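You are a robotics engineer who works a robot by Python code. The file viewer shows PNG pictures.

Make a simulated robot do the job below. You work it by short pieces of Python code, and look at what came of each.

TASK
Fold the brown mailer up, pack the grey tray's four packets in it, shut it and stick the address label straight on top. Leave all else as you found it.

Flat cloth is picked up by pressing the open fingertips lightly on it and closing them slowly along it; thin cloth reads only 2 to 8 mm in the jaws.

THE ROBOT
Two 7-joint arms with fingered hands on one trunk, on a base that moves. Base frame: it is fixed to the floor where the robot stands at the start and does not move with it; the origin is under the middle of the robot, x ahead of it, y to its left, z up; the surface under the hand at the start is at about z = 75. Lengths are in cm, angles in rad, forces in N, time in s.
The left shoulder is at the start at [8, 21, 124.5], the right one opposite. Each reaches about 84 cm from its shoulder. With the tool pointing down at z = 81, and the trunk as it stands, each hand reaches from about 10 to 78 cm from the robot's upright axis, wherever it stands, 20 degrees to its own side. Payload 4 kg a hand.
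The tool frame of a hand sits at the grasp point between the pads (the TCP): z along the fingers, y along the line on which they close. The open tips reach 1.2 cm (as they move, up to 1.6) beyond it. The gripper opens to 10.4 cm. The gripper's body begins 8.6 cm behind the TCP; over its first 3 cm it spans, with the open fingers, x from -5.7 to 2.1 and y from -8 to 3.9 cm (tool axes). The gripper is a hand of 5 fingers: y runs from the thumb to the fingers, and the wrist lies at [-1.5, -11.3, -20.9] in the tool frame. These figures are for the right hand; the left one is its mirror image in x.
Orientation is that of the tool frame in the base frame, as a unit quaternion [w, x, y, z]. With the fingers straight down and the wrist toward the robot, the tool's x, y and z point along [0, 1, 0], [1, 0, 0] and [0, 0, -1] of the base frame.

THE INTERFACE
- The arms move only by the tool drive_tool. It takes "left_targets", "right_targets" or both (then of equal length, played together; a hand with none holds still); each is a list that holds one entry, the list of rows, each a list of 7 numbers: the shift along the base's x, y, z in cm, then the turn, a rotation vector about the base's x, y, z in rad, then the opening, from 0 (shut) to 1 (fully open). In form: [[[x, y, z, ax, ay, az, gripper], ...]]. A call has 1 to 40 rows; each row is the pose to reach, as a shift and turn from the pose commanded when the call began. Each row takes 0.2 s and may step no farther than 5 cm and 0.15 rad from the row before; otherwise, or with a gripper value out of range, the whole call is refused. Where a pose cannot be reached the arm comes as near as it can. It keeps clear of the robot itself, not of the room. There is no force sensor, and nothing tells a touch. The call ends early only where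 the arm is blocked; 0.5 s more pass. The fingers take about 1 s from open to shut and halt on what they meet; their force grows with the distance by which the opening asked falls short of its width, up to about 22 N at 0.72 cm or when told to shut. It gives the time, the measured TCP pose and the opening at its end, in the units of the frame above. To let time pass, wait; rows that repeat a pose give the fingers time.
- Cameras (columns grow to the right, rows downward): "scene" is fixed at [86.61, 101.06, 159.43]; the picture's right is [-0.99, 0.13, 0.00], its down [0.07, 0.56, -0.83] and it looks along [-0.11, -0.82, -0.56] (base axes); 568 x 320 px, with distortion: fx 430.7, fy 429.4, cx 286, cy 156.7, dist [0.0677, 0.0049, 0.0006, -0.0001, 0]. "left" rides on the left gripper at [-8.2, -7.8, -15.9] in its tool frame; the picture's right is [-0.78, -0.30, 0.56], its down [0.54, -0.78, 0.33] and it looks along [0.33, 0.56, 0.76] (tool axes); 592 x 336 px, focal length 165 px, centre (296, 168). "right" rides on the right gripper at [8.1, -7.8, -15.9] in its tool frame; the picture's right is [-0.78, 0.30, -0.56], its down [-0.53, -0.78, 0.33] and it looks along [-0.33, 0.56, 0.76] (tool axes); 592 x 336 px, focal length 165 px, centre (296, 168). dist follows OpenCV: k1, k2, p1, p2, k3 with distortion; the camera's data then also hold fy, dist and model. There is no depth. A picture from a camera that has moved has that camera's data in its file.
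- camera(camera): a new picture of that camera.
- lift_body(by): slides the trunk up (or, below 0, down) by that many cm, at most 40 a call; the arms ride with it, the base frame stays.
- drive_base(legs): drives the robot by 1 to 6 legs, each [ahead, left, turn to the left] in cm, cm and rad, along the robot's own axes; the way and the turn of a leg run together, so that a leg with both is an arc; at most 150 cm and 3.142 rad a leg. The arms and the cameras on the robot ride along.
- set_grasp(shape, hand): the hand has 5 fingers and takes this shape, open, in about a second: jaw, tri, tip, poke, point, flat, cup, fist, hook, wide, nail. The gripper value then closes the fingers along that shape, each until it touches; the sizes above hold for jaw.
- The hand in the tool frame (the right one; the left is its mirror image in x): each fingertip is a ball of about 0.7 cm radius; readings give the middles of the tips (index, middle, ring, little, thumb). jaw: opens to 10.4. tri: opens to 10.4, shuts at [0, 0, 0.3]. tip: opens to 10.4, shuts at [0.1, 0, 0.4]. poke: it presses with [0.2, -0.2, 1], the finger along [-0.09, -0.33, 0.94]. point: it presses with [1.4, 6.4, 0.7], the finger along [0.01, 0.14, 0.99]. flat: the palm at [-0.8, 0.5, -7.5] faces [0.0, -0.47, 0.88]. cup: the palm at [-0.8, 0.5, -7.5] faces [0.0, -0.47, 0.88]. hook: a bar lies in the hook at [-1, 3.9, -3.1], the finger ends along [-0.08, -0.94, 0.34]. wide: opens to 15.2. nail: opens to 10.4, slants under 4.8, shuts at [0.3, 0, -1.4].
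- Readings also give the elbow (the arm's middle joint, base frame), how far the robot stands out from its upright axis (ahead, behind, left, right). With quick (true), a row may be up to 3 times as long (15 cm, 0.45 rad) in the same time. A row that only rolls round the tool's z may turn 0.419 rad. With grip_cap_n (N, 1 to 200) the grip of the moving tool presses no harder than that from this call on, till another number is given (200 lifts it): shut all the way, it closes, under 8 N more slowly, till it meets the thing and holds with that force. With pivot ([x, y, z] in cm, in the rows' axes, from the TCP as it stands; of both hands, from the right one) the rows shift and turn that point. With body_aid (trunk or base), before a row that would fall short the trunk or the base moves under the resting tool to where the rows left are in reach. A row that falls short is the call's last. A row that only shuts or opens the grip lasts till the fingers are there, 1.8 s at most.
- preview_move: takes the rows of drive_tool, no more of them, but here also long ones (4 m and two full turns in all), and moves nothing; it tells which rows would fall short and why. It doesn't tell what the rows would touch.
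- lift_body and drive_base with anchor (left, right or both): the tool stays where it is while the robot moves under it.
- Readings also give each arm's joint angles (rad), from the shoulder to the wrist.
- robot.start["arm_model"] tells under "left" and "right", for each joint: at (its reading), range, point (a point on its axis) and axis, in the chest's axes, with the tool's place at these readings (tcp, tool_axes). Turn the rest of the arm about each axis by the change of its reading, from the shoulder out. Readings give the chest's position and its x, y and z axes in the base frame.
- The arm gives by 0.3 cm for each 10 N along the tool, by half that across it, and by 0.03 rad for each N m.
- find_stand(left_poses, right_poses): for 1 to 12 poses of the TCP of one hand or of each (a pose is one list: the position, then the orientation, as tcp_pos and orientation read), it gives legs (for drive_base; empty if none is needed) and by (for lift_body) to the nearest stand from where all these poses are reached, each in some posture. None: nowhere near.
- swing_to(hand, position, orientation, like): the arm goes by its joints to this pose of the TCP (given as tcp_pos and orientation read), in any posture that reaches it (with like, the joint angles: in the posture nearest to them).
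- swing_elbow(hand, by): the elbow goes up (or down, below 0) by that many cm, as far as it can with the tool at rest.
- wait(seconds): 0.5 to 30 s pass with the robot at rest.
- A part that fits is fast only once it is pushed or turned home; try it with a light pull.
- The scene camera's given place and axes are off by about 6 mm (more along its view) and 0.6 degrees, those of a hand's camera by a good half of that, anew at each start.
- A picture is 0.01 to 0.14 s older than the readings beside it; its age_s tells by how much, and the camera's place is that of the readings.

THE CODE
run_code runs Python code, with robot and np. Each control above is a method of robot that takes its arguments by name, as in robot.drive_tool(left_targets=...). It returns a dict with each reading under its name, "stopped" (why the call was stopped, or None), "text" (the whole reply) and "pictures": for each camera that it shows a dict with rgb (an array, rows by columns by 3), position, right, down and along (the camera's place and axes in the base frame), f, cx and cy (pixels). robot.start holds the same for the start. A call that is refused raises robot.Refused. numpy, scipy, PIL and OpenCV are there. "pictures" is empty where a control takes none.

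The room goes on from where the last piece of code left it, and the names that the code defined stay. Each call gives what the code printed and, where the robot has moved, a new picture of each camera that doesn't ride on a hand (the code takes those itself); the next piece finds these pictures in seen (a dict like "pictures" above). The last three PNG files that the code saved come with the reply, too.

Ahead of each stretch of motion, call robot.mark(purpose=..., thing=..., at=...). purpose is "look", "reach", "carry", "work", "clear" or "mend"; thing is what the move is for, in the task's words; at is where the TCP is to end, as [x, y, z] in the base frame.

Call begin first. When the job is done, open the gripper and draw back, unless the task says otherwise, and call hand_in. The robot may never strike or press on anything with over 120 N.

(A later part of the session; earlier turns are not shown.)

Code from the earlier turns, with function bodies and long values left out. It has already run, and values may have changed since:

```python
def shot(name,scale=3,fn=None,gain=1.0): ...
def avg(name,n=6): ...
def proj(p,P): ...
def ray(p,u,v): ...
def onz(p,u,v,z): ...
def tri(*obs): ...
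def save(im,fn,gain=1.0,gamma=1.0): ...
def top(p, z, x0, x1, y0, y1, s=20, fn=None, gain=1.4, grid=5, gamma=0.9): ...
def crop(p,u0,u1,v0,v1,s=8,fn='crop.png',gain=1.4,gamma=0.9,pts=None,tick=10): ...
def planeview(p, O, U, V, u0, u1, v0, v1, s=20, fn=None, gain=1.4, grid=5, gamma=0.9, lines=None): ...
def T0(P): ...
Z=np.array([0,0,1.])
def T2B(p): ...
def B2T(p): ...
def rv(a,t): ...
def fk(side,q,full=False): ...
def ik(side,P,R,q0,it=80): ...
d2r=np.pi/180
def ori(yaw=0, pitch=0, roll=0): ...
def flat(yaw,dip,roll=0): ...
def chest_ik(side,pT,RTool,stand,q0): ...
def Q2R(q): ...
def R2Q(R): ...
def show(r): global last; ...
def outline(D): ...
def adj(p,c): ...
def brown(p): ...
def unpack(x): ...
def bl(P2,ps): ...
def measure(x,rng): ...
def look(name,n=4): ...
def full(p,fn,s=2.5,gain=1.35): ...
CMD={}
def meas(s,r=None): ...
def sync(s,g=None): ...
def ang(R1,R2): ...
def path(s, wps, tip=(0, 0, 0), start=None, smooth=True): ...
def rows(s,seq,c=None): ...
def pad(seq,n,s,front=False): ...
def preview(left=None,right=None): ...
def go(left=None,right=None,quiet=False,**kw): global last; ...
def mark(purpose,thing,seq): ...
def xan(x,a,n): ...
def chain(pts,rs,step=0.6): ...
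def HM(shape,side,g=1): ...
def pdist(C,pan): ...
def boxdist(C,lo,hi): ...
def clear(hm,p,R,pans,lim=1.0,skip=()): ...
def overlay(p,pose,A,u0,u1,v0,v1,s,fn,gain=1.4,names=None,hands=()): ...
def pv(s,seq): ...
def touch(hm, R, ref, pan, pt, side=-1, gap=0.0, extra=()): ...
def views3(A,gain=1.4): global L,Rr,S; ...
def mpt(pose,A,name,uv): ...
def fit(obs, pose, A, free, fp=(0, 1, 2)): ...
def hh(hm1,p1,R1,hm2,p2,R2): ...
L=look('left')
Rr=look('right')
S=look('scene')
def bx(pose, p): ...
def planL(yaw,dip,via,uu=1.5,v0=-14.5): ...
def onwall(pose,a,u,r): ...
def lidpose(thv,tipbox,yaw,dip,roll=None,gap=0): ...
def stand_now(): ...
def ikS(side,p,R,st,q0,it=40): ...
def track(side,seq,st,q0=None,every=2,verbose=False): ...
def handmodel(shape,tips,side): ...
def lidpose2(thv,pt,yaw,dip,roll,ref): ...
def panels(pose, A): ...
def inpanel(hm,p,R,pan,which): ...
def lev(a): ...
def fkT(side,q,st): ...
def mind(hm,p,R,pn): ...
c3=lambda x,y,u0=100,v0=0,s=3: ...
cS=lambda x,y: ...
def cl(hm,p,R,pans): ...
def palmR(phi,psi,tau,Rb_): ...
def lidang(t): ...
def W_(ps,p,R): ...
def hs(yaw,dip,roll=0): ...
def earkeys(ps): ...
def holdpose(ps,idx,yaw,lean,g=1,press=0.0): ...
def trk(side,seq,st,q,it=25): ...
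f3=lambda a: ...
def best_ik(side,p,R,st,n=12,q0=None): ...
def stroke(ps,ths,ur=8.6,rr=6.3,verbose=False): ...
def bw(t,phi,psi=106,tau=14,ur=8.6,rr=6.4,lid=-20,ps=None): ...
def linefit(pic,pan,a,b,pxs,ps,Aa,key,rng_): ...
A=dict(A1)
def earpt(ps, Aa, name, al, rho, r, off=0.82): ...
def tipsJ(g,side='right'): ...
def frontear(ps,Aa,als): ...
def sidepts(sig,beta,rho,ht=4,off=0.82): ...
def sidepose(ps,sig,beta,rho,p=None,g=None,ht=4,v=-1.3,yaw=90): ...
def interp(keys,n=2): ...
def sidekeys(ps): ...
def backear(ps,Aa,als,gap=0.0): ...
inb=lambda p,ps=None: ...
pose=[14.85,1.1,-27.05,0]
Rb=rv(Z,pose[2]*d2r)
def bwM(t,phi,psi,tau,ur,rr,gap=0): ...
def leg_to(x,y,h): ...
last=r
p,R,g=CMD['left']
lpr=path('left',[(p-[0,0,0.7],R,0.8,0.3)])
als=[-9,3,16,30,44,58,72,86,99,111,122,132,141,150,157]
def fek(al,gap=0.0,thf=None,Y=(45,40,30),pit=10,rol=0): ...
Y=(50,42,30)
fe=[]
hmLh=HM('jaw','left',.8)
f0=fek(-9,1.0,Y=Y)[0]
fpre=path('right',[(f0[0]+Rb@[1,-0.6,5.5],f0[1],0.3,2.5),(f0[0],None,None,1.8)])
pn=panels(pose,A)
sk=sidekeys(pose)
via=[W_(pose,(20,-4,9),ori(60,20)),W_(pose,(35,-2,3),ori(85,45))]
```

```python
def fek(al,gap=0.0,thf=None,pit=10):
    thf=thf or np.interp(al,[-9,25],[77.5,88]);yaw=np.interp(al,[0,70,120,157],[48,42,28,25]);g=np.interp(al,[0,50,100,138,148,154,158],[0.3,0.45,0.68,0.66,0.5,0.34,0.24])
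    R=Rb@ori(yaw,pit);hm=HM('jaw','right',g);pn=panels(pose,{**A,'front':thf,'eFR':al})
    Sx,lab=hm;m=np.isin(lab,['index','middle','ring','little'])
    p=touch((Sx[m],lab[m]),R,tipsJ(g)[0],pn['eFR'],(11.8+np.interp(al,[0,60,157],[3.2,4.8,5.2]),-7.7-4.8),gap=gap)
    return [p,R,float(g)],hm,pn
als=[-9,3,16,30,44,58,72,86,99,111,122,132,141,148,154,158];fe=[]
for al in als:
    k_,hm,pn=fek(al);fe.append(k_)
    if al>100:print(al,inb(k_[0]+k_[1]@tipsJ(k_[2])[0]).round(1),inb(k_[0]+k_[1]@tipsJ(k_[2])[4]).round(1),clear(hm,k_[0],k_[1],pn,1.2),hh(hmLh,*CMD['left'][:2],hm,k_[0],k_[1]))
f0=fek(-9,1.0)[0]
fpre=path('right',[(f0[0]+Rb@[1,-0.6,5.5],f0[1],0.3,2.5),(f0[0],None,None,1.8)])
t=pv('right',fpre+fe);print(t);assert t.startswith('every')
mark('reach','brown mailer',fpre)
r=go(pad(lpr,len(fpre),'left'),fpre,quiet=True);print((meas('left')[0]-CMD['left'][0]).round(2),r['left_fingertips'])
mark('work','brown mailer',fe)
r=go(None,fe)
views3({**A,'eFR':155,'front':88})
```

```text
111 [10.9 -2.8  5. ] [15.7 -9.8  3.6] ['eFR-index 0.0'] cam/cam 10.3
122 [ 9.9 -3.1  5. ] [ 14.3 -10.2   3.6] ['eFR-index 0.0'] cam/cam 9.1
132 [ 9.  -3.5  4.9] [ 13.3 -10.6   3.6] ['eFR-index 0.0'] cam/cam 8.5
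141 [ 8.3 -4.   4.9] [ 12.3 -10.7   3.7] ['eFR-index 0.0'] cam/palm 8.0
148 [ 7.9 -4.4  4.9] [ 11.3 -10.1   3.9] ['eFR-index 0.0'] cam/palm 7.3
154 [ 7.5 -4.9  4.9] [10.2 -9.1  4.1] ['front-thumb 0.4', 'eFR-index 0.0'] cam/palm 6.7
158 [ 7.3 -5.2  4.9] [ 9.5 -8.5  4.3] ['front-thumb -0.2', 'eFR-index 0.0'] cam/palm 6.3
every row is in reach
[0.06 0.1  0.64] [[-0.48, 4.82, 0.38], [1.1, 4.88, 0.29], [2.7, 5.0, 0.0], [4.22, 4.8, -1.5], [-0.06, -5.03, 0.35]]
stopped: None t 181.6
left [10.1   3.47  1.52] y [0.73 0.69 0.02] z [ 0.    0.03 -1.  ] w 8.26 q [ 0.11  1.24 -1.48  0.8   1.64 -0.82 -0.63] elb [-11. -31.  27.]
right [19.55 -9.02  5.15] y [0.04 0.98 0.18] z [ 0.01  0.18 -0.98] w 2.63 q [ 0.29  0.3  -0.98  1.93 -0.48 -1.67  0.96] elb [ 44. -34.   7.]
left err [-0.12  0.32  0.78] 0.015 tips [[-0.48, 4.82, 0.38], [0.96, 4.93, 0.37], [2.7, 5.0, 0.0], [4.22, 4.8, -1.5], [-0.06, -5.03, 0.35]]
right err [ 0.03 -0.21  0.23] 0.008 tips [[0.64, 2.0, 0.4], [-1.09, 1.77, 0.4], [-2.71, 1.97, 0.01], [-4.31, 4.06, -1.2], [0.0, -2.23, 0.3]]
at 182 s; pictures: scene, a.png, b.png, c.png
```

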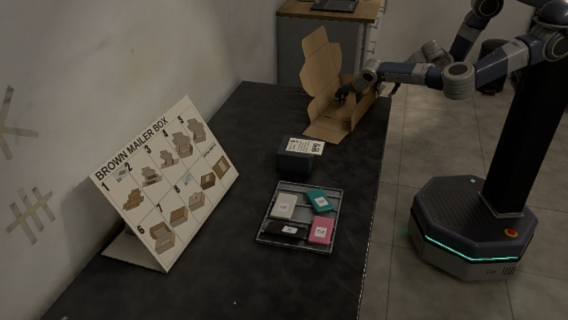

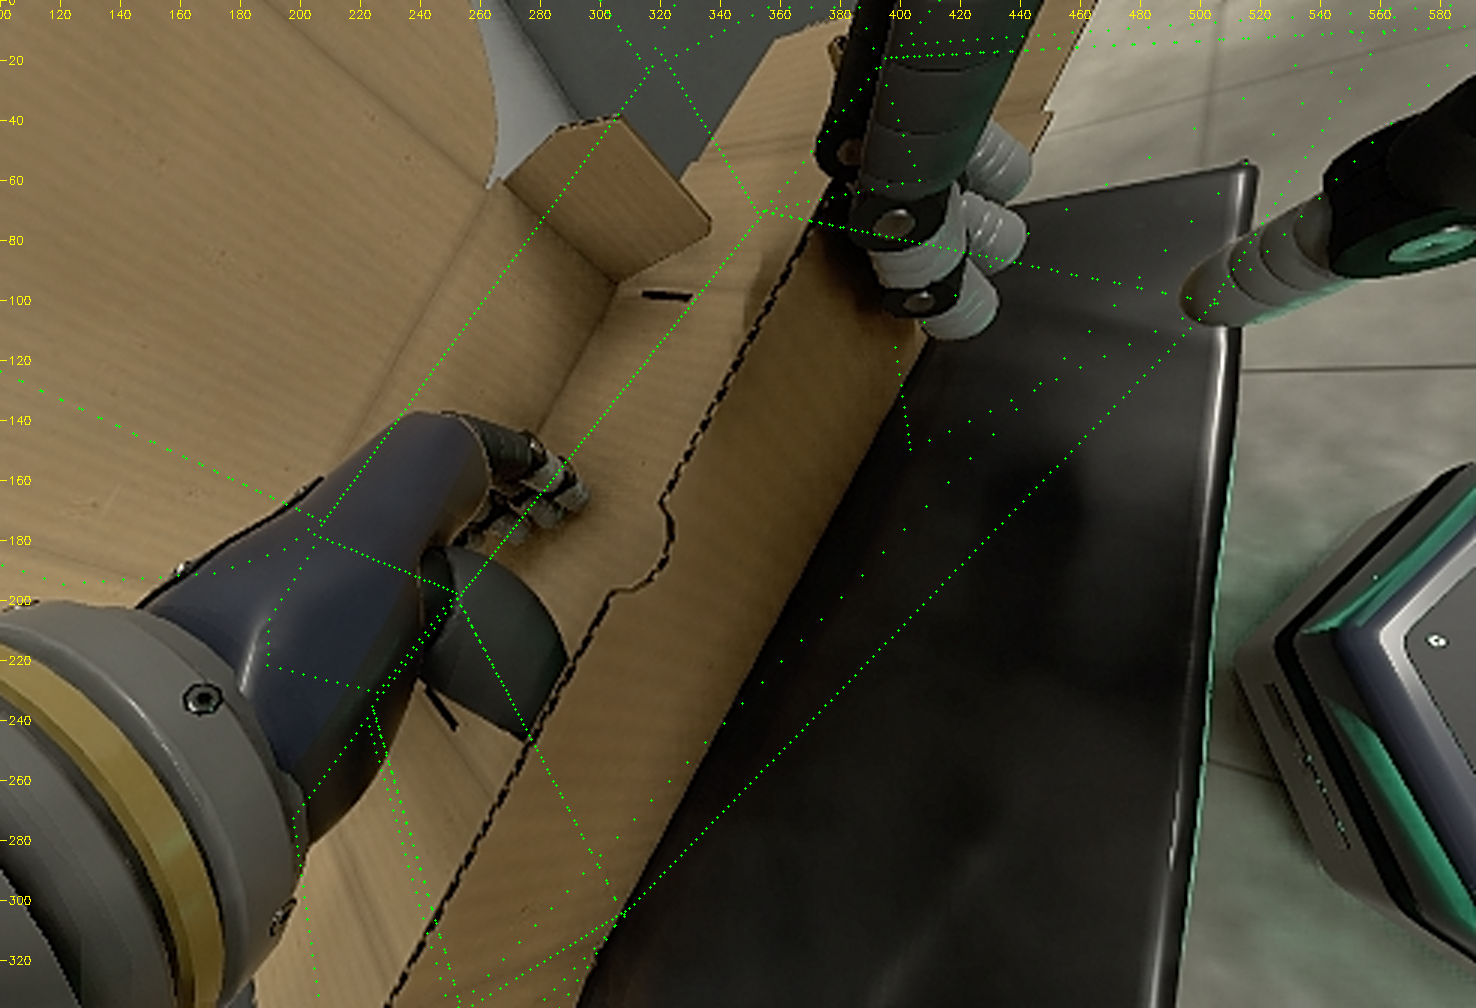

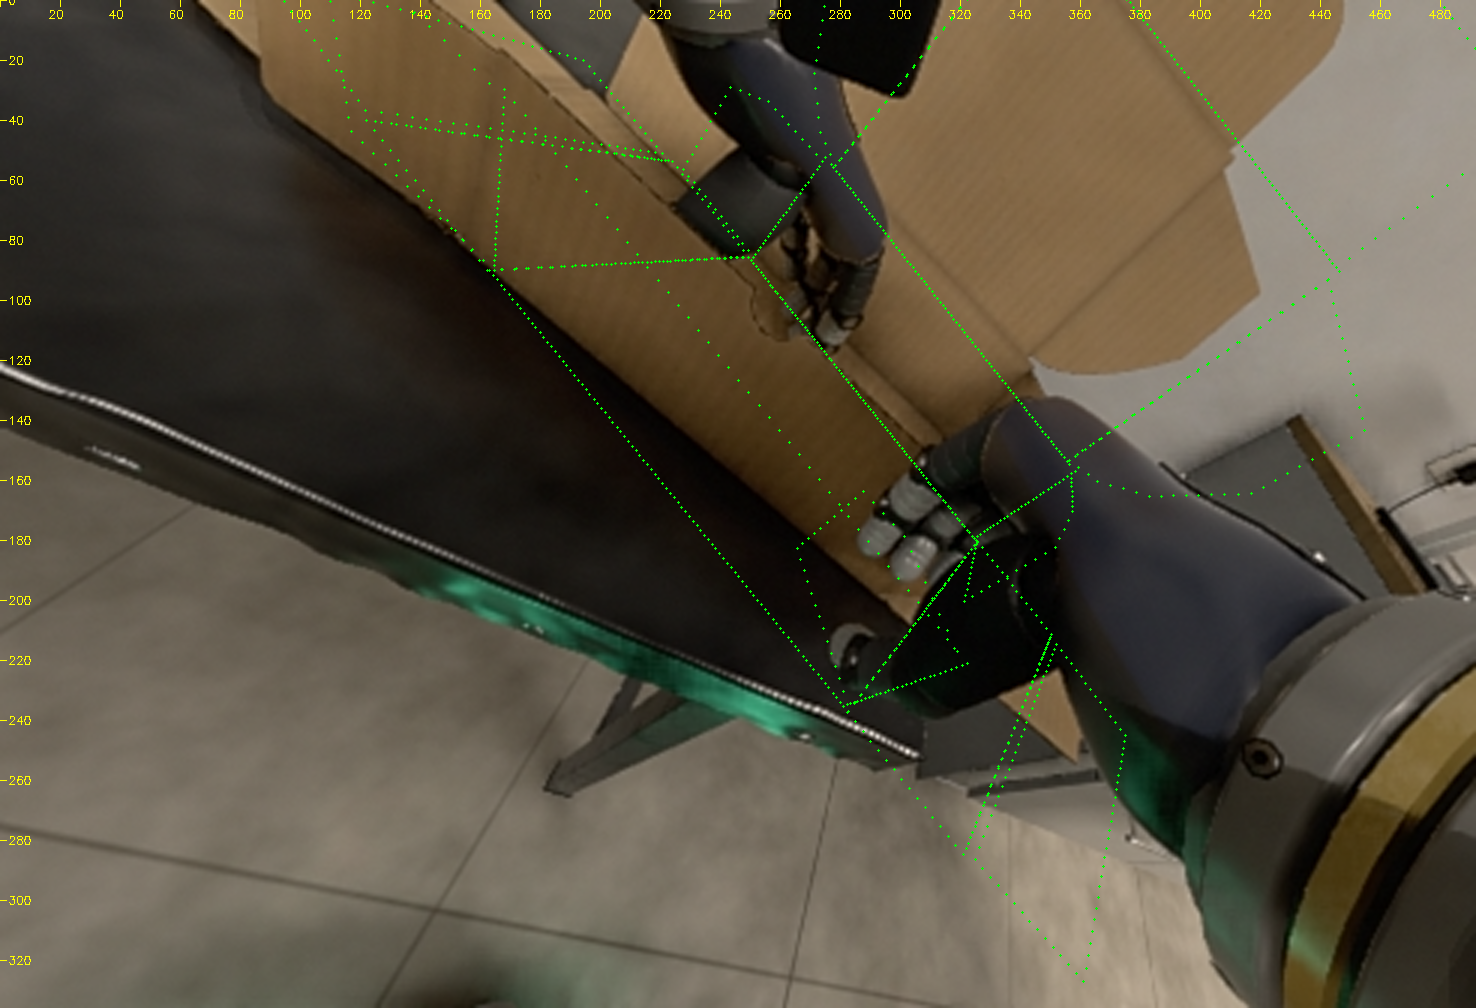

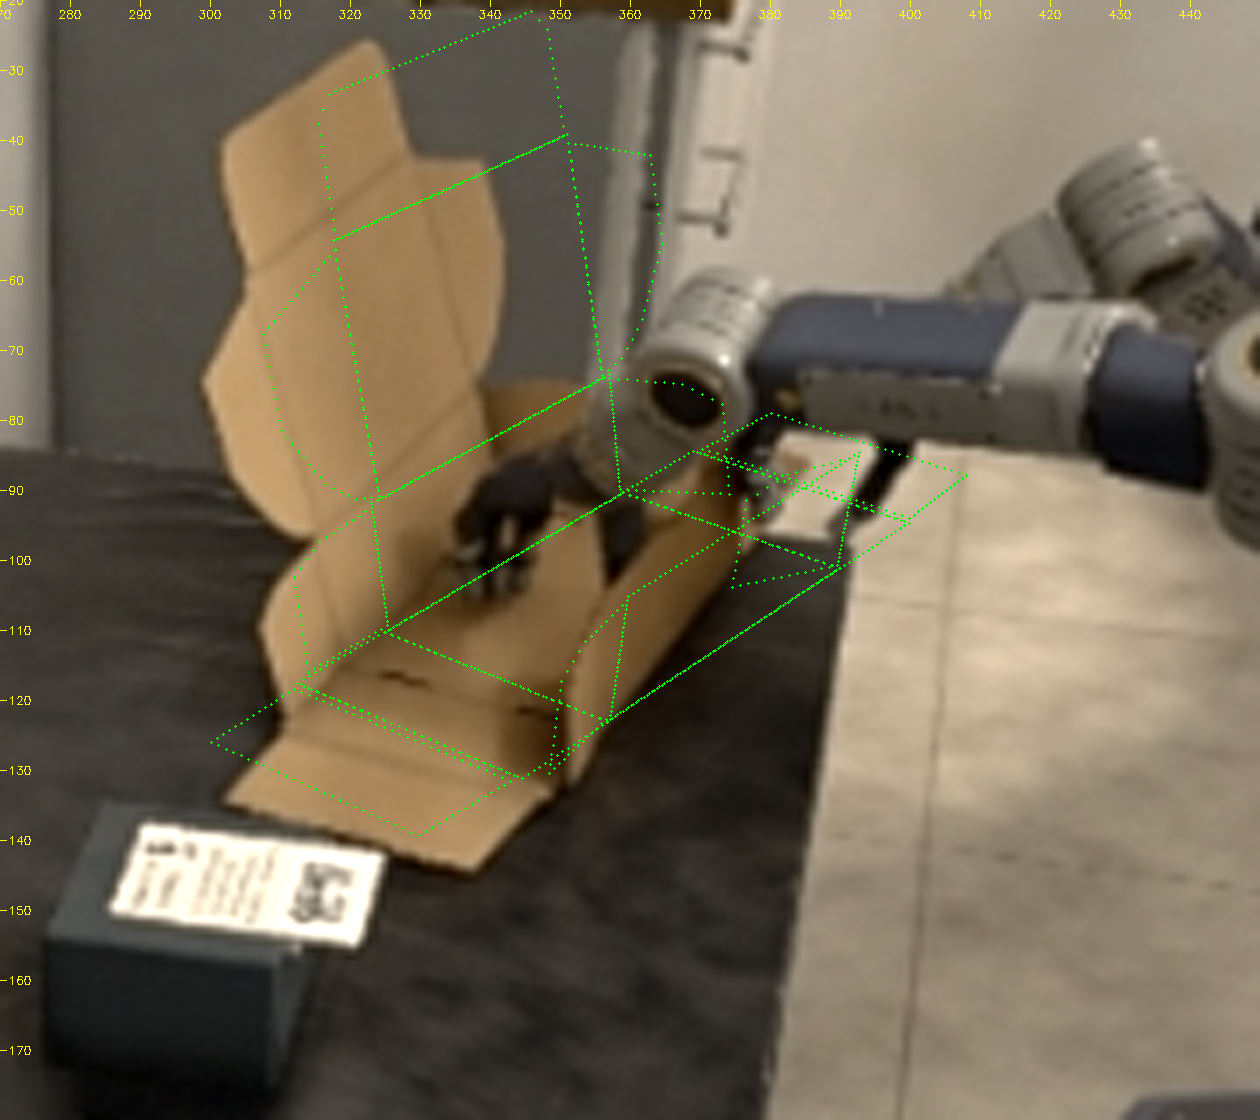

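```python
obs=[(L,'base',(11.47,4.05),c3(667,296)),(L,'base',(12.1,7.7),c3(620,283)),(L,'back',(11.05,15.45),c3(490,188)),(L,'front',(1.6,-15.43),c3(663,500)),(L,'front',(-1.6,-15.43),c3(613,593)),(L,'iR',(28.28,7.1),c3(775,40)),(L,'eBR',(19.1,8.3),c3(710,228)),
(Rr,'dR',(18,27.2),c3(1260,292,0)),(Rr,'back',(11.05,15.45),c3(1030,358,0)),(Rr,'eFL',(-19.1,-8),c3(263,88,0)),
(S,'iL',(-28.28,7.1),cS(222,801)),(S,'iL',(-28.28,-7.1),cS(475,871)),(S,'dL',(-18,27.2),cS(202,382)),(S,'base',(-11.47,4.05),cS(404,678))]
p1,A1=fit(obs,[14,5,-14,0],{**A,'front':88},['back','lid','eBR','front','eFL'],fp=(0,1,2))
A1['eFR']=20
overlay(L,p1,A1,280,480,0,150,7,'a.png',2.2);overlay(Rr,p1,A1,240,400,110,270,8,'b.png',2.6);overlay(S,p1,A1,330,410,60,130,15,'c.png',2.2)
pR,RR_=meas('right');print([inb(pR+RR_@np.array(t),p1).round(1) for t in last['right_fingertips']])
pL,RL_=meas('left');print([inb(pL+RL_@np.array(t),p1).round(2) for t in last['left_fingertips']])
```

```text
pose [ 12.82   5.01 -13.19   0.  ] {'back': np.float64(72.9), 'lid': np.float64(-0.9), 'eBR': np.float64(79.0), 'front': np.float64(97.4), 'eFL': np.float64(-11.0)} res [-0.   1.6  0.5  1.1  1.   3.5  1.4 -4.6 -3.7  4.6 -1.6 -2.6  0.8  0.3
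 -0.8  3.1 -1.4  1.3  0.1  3.9 -0.2  0.3 -0.8  0.1  0.2 -0.1 -0.3 -0. ]
[array([  8.7, -10.2,   5.1]), array([ 10.5, -10.1,   5.1]), array([12. , -9.7,  5.5]), array([13.3, -7.6,  7.1]), array([ 10.2, -14.2,   4.5])]
[array([0.75, 1.65, 1.23]), array([-0.39,  2.53,  1.26]), array([-1.8 ,  3.54,  1.66]), array([-3.18,  4.17,  3.18]), array([-5.01, -6.35,  1.07])]
at 182 s; pictures: a.png, b.png, c.png
```

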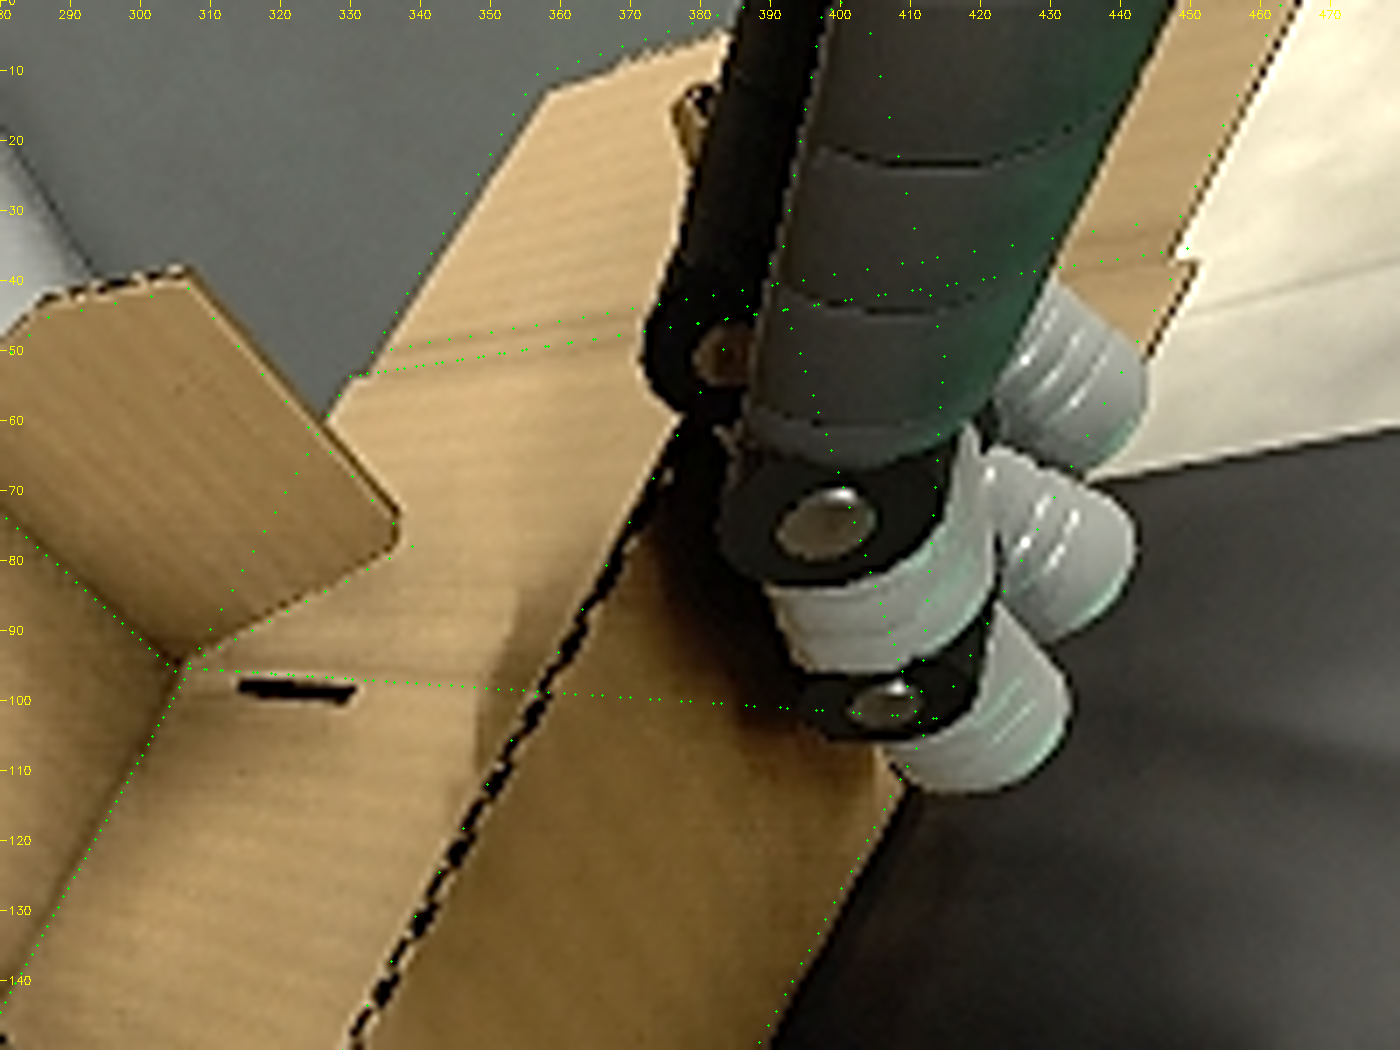

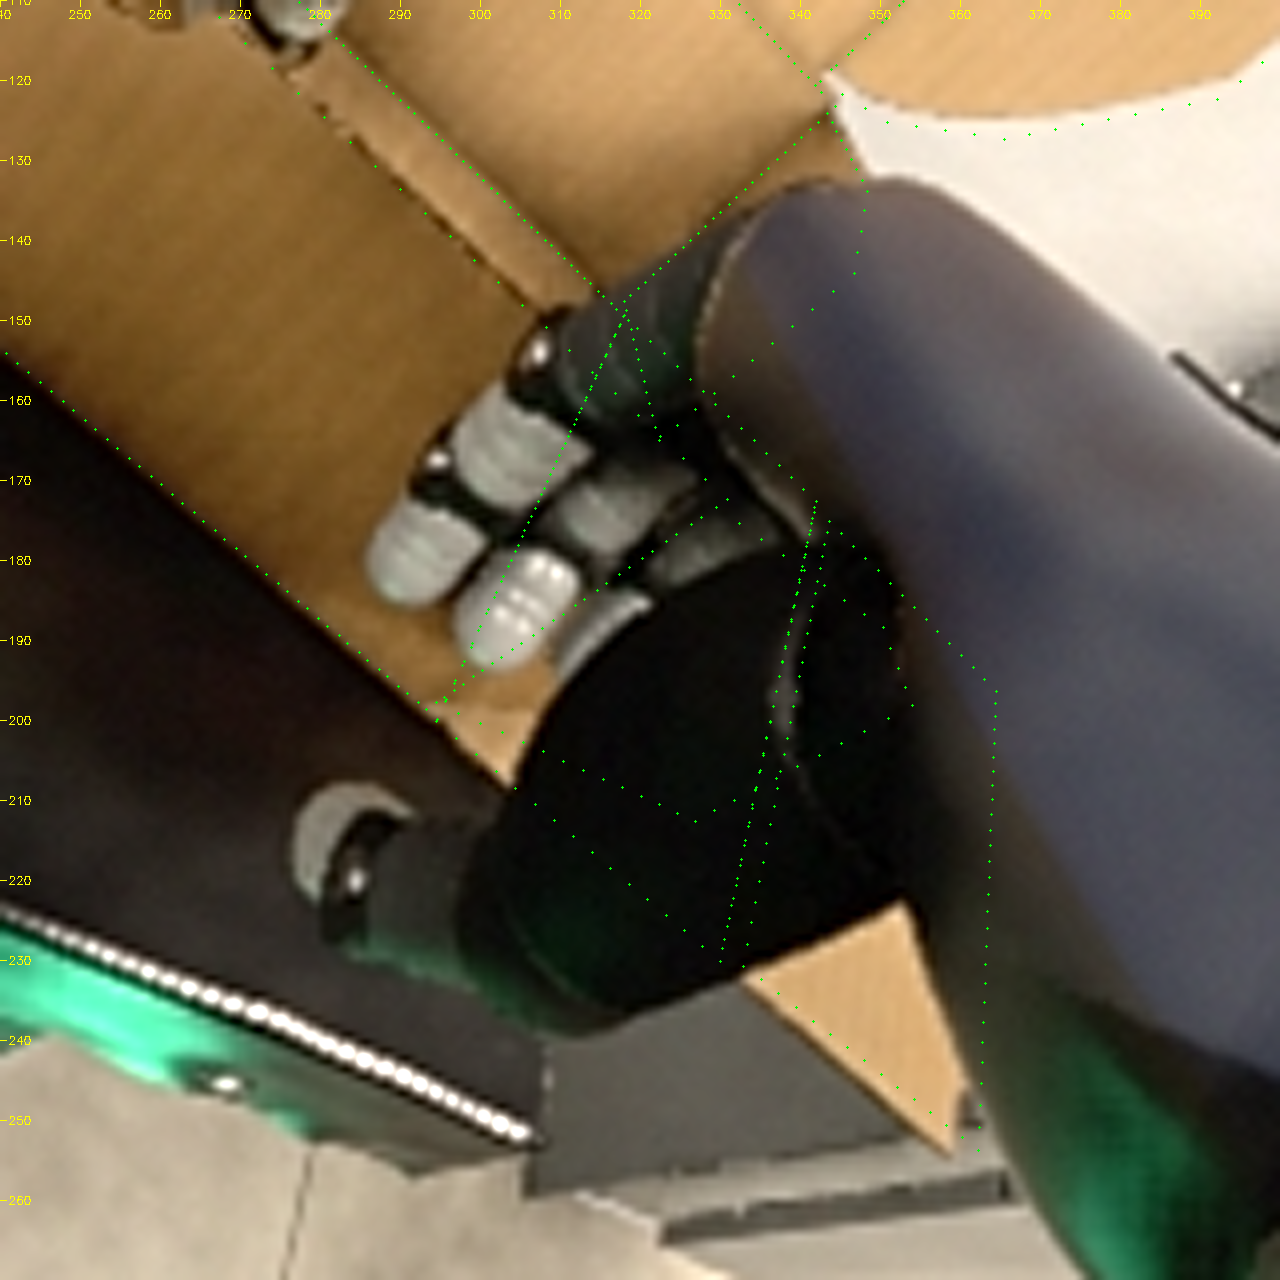

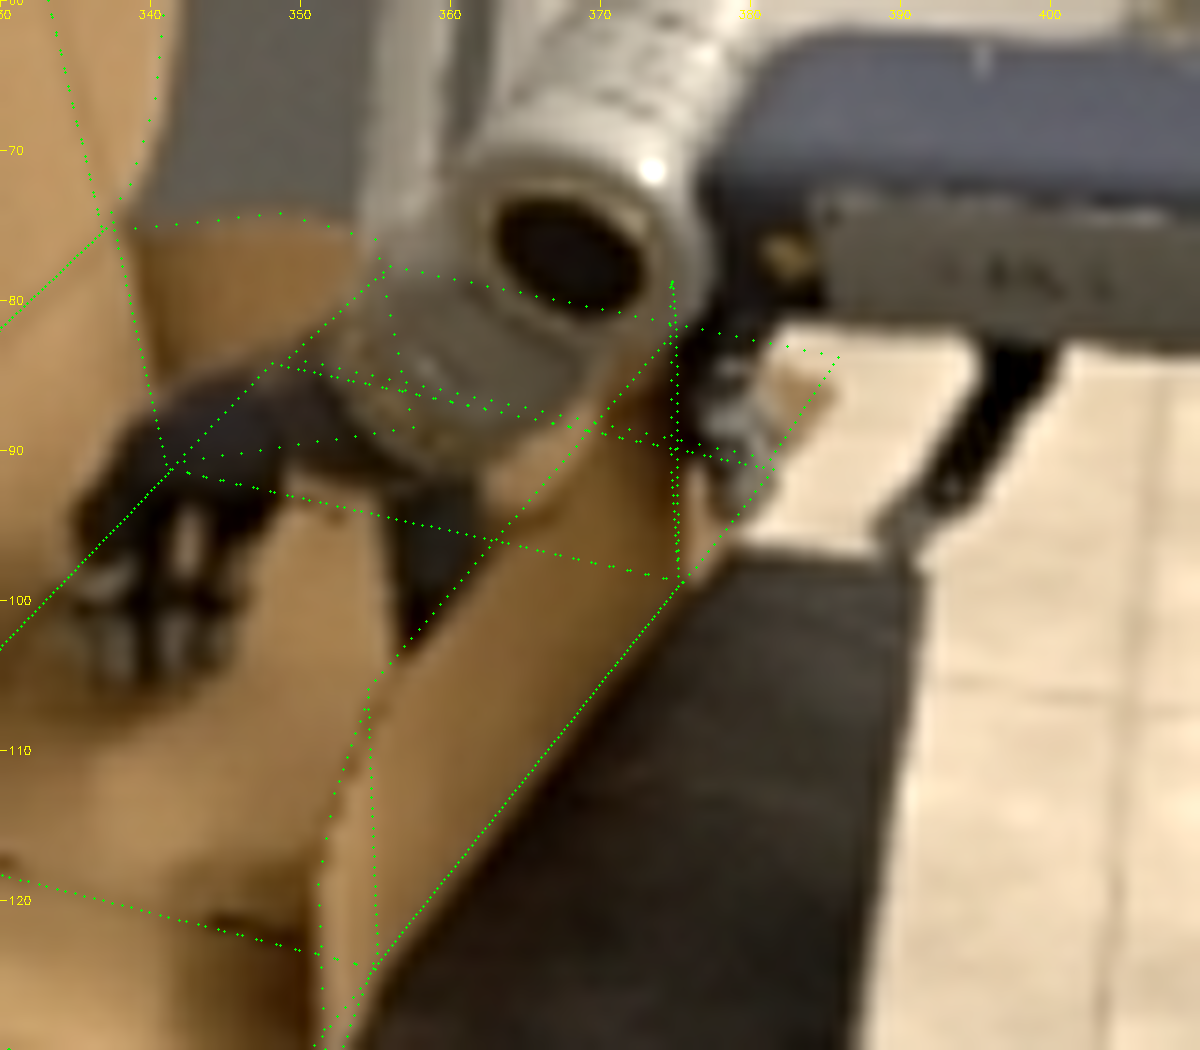

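```python
pose=[12.8,5.0,-13.2,0];Rb=rv(Z,pose[2]*d2r);A.update(back=73,lid=-2,eBR=80,front=90,eFR=20,eFL=-10)
p,R,g=CMD['right']
bk=path('right',[(p+Rb@[0.3,-1.3,2.2],R,0.42,1.0),(p+Rb@[3.0,-3.0,4.5],R,0.42,1.6)])
print(pv('right',bk))
mark('mend','brown mailer',bk)
r=go(None,bk)
views3(A)
```

```text
every row is in reach
stopped: None t 183.3
left [10.18  3.46  1.46] y [0.73 0.68 0.01] z [-0.    0.02 -1.  ] w 8.17 q [ 0.11  1.25 -1.48  0.8   1.64 -0.83 -0.64] elb [-11. -31.  26.]
right [ 21.62 -12.46   9.49] y [0.03 0.98 0.17] z [ 0.01  0.17 -0.98] w 4.37 q [ 0.26  0.3  -0.98  2.12 -0.5  -1.86  0.87] elb [ 44. -34.   8.]
left err [-0.05  0.32  0.72] 0.007 tips [[-0.48, 4.82, 0.38], [1.06, 4.89, 0.44], [2.7, 5.0, 0.0], [4.22, 4.8, -1.5], [-0.06, -5.03, 0.35]]
right err [-0.14 -0.04  0.07] 0.006 tips [[0.57, 2.83, 0.41], [-1.09, 2.89, 0.39], [-2.72, 2.91, 0.03], [-4.22, 3.14, -1.17], [-0.11, -2.98, 0.23]]
at 183 s; pictures: scene, a.png, b.png, c.png
```

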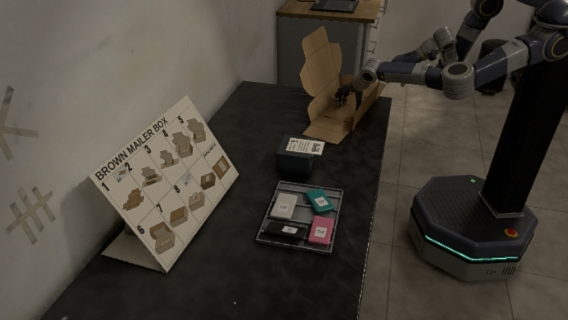

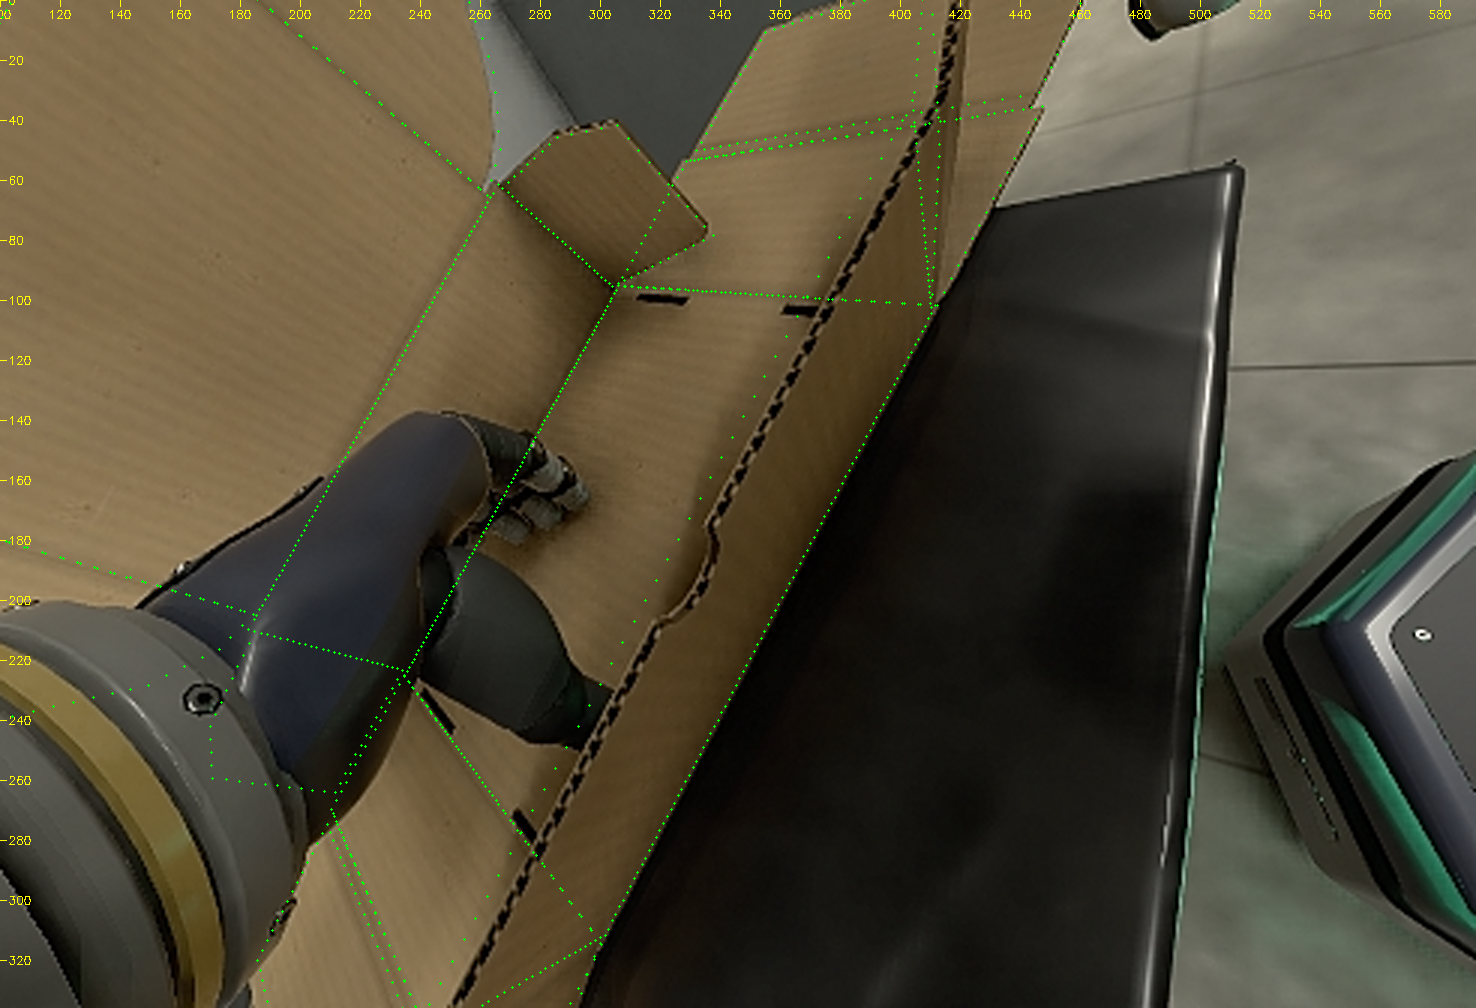

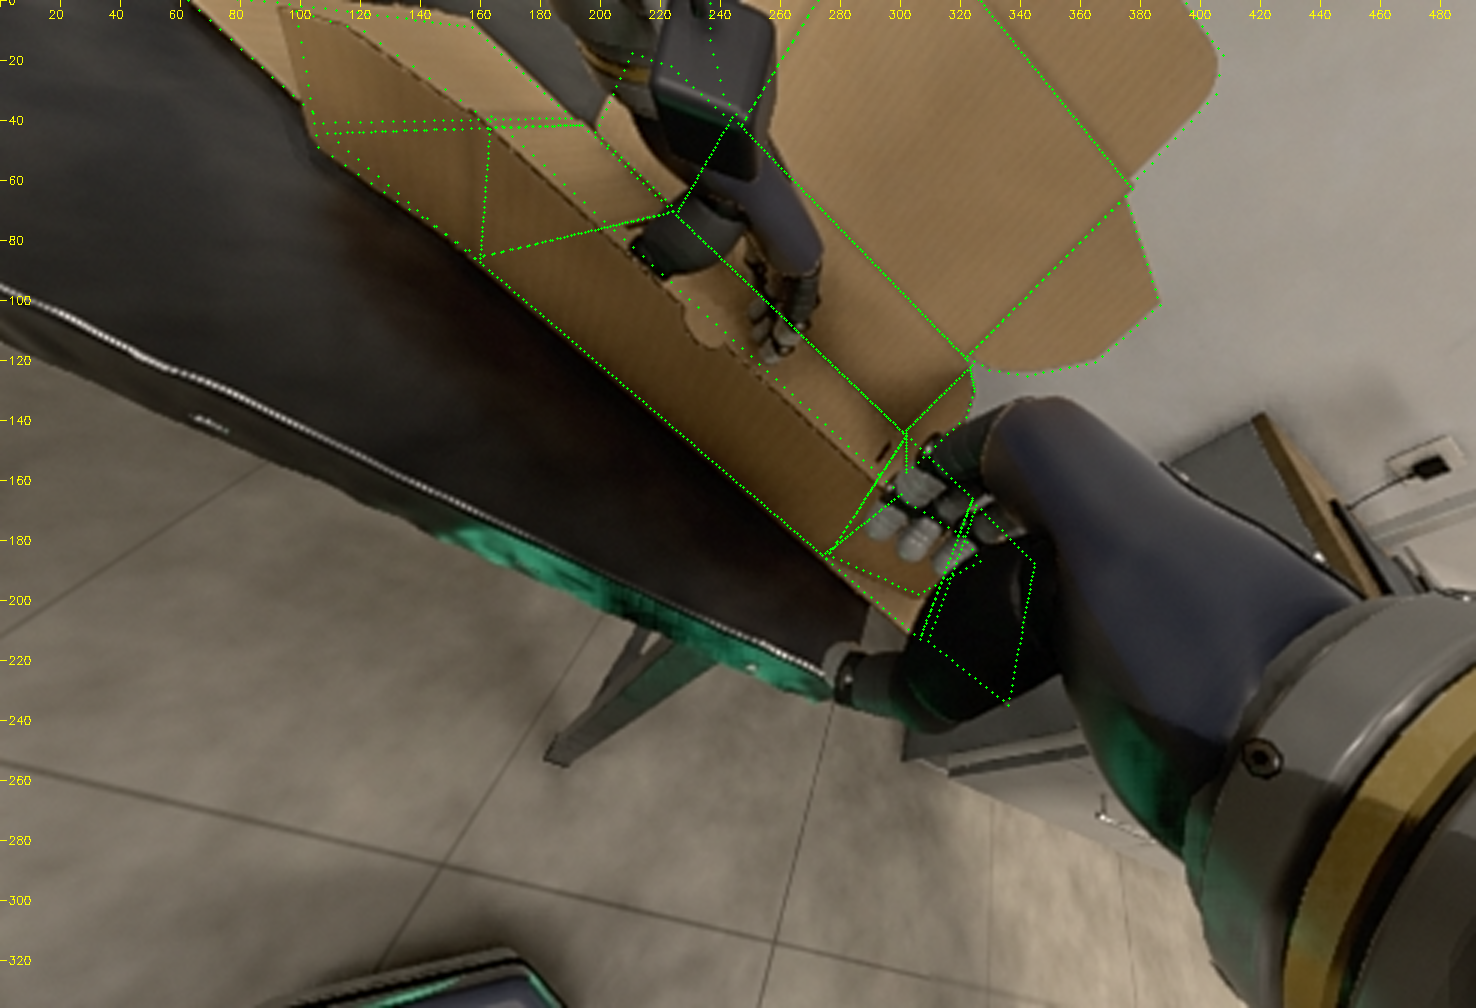

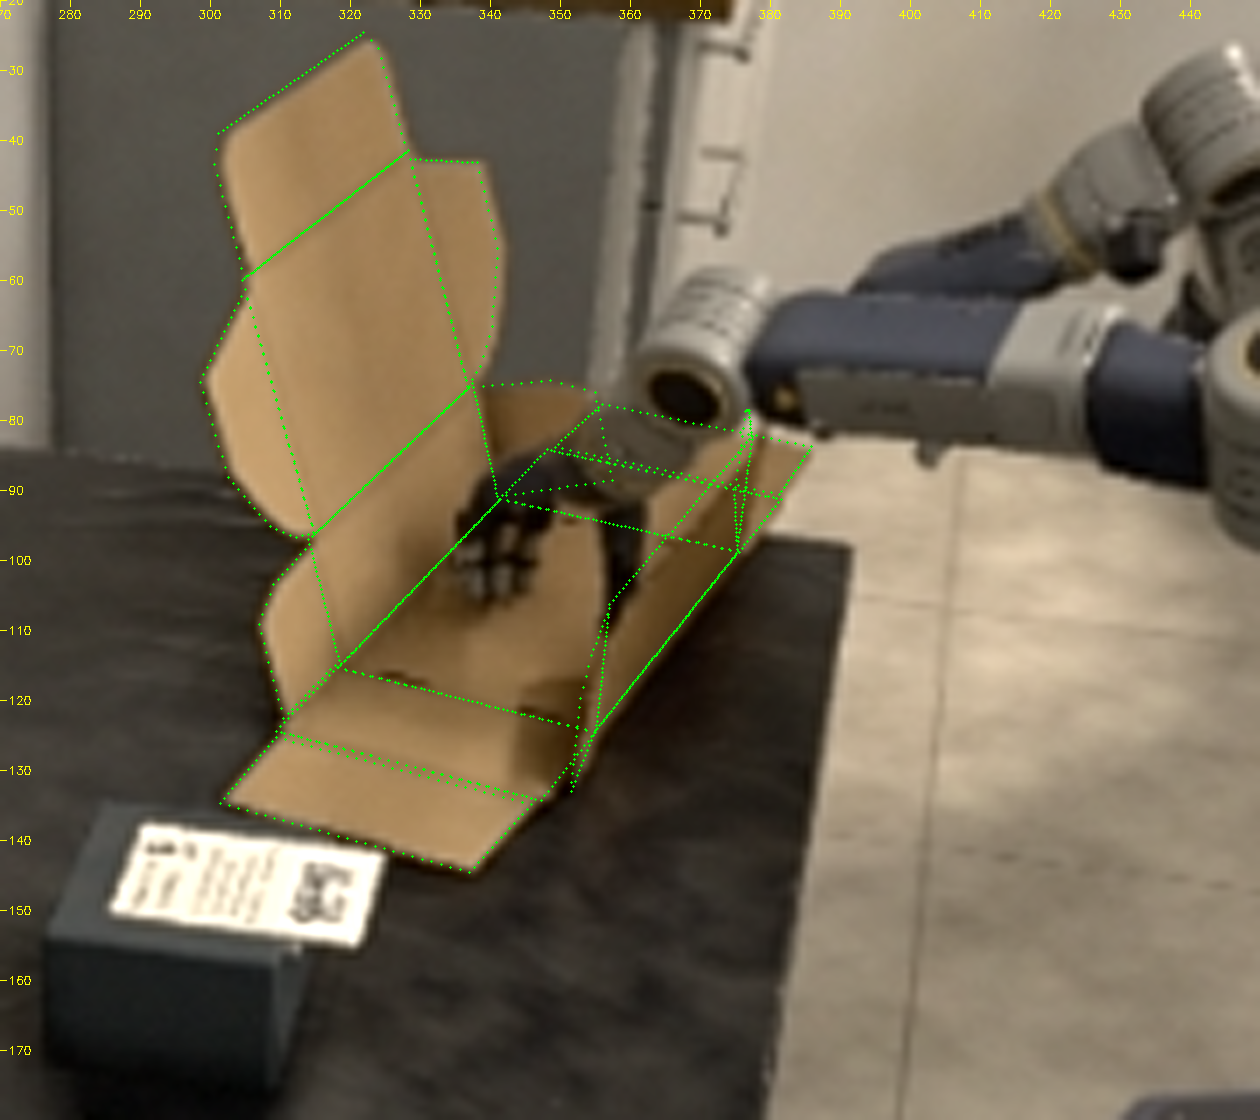

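```python
obs=[(L,'base',(11.47,4.05),c3(662,299)),(L,'base',(12.1,7.7),c3(616,286)),(L,'back',(11.05,15.45),c3(485,191)),(L,'front',(1.6,-15.43),c3(712,522)),(L,'front',(-1.6,-15.43),c3(660,626)),(L,'iR',(28.28,7.1),c3(765,32)),(L,'sR',(20.1,-7.75),c3(1044,109)),(L,'eBR',(19.1,8.3),c3(707,232)),
(Rr,'dR',(18,27.2),c3(1160,304,0)),(Rr,'back',(11.05,15.45),c3(968,358,0)),(Rr,'eFL',(-19.1,-8),c3(316,152,0)),(Rr,'front',(-1.6,-15.43),c3(686,305,0)),
(S,'iL',(-28.28,7.1),cS(222,801)),(S,'iL',(-28.28,-7.1),cS(475,871)),(S,'dL',(-18,27.2),cS(202,382)),(S,'base',(-11.47,4.05),cS(404,678))]
p1,A1=fit(obs,pose,A,['back','lid','eBR','front','eFL'],fp=(0,1,2))
print(linefit(L,'eFR',(11.8,-15.2),(19.1,-14.7),[c3(948,60),c3(955,5)],p1,A1,'eFR',np.arange(0,45,1)))
pose=[*np.round(p1[:3],2),0];Rb=rv(Z,pose[2]*d2r);A=dict(A1);A['eFR']=20
def fek(al,gap=0.0,thf=None):
    thf=thf or np.interp(al,[20,40],[A['front'],89]);yaw=np.interp(al,[20,70,120,157],[10,20,24,24]);g=np.interp(al,[20,60,100,138,148,154,158],[0.42,0.5,0.68,0.66,0.5,0.34,0.24])
    R=Rb@ori(yaw,np.interp(al,[20,80,120],[2,4,8]));hm=HM('jaw','right',g);pn=panels(pose,{**A,'front':thf,'eFR':al})
    Sx,lab=hm;m=np.isin(lab,['index','middle','ring','little'])
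    p=touch((Sx[m],lab[m]),R,tipsJ(g)[0],pn['eFR'],(11.8+np.interp(al,[20,80,157],[5.2,5.0,5.2]),-7.7-np.interp(al,[20,60,120],[1.5,1.7,4.0])),gap=gap)
    return [p,R,float(g)],hm,pn
hL=holdpose(pose,(-3.5,3.0),-20,0,0.72,0.85);hmLh=HM('jaw','left',.72)
als=[20,30,41,53,65,77,89,100,111,122,132,141,148,154,158];fe=[]
for al in als:
    k_,hm,pn=fek(al);fe.append(k_)
    print(al,inb(k_[0]+k_[1]@tipsJ(k_[2])[0]).round(1),inb(k_[0]+k_[1]@tipsJ(k_[2])[4]).round(1),clear(hm,k_[0],k_[1],pn,1.0),hh(hmLh,*hL[:2],hm,k_[0],k_[1]))
f0=fek(20,1.0)[0];sync('right')
fpre=path('right',[(f0[0]+Rb@[-0.3,-1.0,4],f0[1],0.42,2),(f0[0],None,None,1.6)])
pn=panels(pose,A)
for i,q in enumerate(fpre): print(i,clear(HM('jaw','right',q[2]),q[0],q[1],pn,1.0),end=' ')
p,R,g=CMD['left']
lm=path('left',[(p+Rb@[0,0.3,2.2],R,0.76,1.5),(hL[0]+[0,0,2.3],hL[1],0.72,1.8),(hL[0]+[0,0,1.0],None,None,1.3),(hL[0],None,None,0.5)])
print();print(pv('right',fpre+fe),pv('left',lm),clear(hmLh,*hL[:2],panels(pose,{**A,'front':95,'back':90}),1.5),len(lm),len(fpre))
```

```text
pose [ 12.82   5.08 -13.32   0.  ] {'back': np.float64(73.1), 'lid': np.float64(-1.7), 'eBR': np.float64(80.5), 'front': np.float64(85.7), 'eFL': np.float64(-12.2)} res [ 0.5  0.2  0.8 -0.2  1.7  2.2  2.9 -5.8 -3.4  3.6  0.1  0.1 -1.1 -0.7
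  0.1  0.   0.3  0.5 -0.6  0.1 -0.1 -0.4 -1.7 -1.1 -0.6  0.2 -1.1  0.1
 -0.3 -0.1 -0.6 -0.1]
(np.float64(0.43116525116005316), np.int64(16))
20 [17.8 -9.   1.4] [ 19.4 -14.7   1.3] ['eFR-middle 0.0', 'sR-middle 0.9'] cam/cam 11.8
30 [17.6 -7.5  1.6] [ 19.5 -13.3   1.4] ['eFR-middle 0.0', 'sR-middle 0.7', 'tR-middle 0.9'] cam/cam 11.4
41 [17.2 -6.1  1.6] [ 19.3 -12.    1.4] ['eFR-index 0.0', 'sR-middle 0.8'] cam/cam 10.9
53 [16.5 -4.9  1.7] [ 19.  -11.    1.5] ['eFR-index 0.0', 'sR-middle 0.8'] cam/cam 10.6
65 [15.6 -3.9  2. ] [ 18.4 -10.3   1.6] ['eFR-index 0.0'] cam/cam 10.1
77 [14.5 -3.2  2.4] [ 17.7 -10.    2. ] ['eFR-index 0.0'] cam/cam 9.5
89 [13.2 -2.8  2.9] [ 16.7 -10.    2.3] ['eFR-index 0.0'] cam/cam 8.9
100 [12.  -2.6  3.3] [ 15.8 -10.2   2.5] ['eFR-index 0.0'] cam/cam 8.5
111 [10.9 -2.7  3.7] [ 14.8 -10.2   2.8] ['eFR-index 0.0'] cam/cam 8.1
122 [ 9.9 -3.   4.1] [ 13.8 -10.4   3. ] ['eFR-index 0.0'] cam/cam 7.8
132 [ 9.  -3.4  4.1] [ 12.9 -10.8   3. ] ['eFR-index 0.0'] cam/cam 7.5
141 [ 8.3 -3.9  4.1] [ 12.  -10.8   3.1] ['eFR-index 0.0'] cam/cam 7.1
148 [ 7.8 -4.3  4.1] [ 11.1 -10.2   3.2] ['eFR-index 0.0'] cam/cam 6.6
154 [ 7.5 -4.8  4.1] [10.1 -9.1  3.5] ['front-thumb 0.5', 'eFR-index 0.0'] cam/cam 6.0
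158 [ 7.3 -5.1  4. ] [ 9.4 -8.4  3.6] ['front-thumb -0.1', 'eFR-index 0.0'] cam/cam 5.6
0 [] 1 [] 2 [] 3 [] 4 [] 5 [] 6 [] 
every row is in reach every row is in reach ['base-middle -0.8', 'front-thumb 1.2', 'table-middle -0.6'] 7 7
at 183 s; pictures: scene
```

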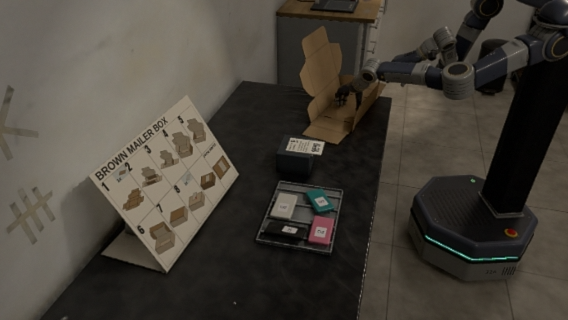

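```python
f0=fek(20,1.8)[0]
fpre=path('right',[(f0[0]+Rb@[-0.3,-0.6,4],f0[1],0.42,2),(f0[0],None,None,1.5)])
mark('mend','brown mailer',fpre)
r=go(lm,fpre,quiet=True);print((meas('left')[0]-CMD['left'][0]).round(2),r['left_fingertips'])
mark('work','brown mailer',fe)
r=go(None,fe[:5])
views3({**A,'eFR':65,'front':89})
```

```text
[0.08 0.25 0.94] [[-0.68, 4.49, 0.49], [1.04, 4.32, 0.33], [2.74, 4.45, 0.02], [4.31, 4.55, -1.39], [-0.01, -4.69, 0.25]]
stopped: None t 186.6
left [7.2  5.66 1.42] y [0.55 0.84 0.01] z [ 0.    0.01 -1.  ] w 7.54 q [ 0.11  1.27 -1.52  0.74  1.57 -0.76 -0.39] elb [-11. -31.  27.]
right [28.05 -5.82  2.13] y [-0.09  0.99  0.06] z [-0.01  0.06 -1.  ] w 5.44 q [ 0.59  0.12 -0.76  1.98 -0.2  -1.41  0.41] elb [ 45. -40.   7.]
left err [0.04 0.23 0.99] 0.009 tips [[-0.69, 4.46, 0.41], [1.07, 4.43, 0.35], [2.74, 4.45, 0.02], [4.31, 4.55, -1.39], [0.09, -4.61, 0.27]]
right err [ 0.01 -0.12  0.03] 0.011 tips [[0.54, 3.48, 0.44], [-1.05, 3.32, 0.38], [-2.81, 3.4, 0.05], [-4.32, 3.58, -1.23], [-0.04, -3.47, 0.35]]
at 187 s; pictures: scene, a.png, b.png, c.png
```

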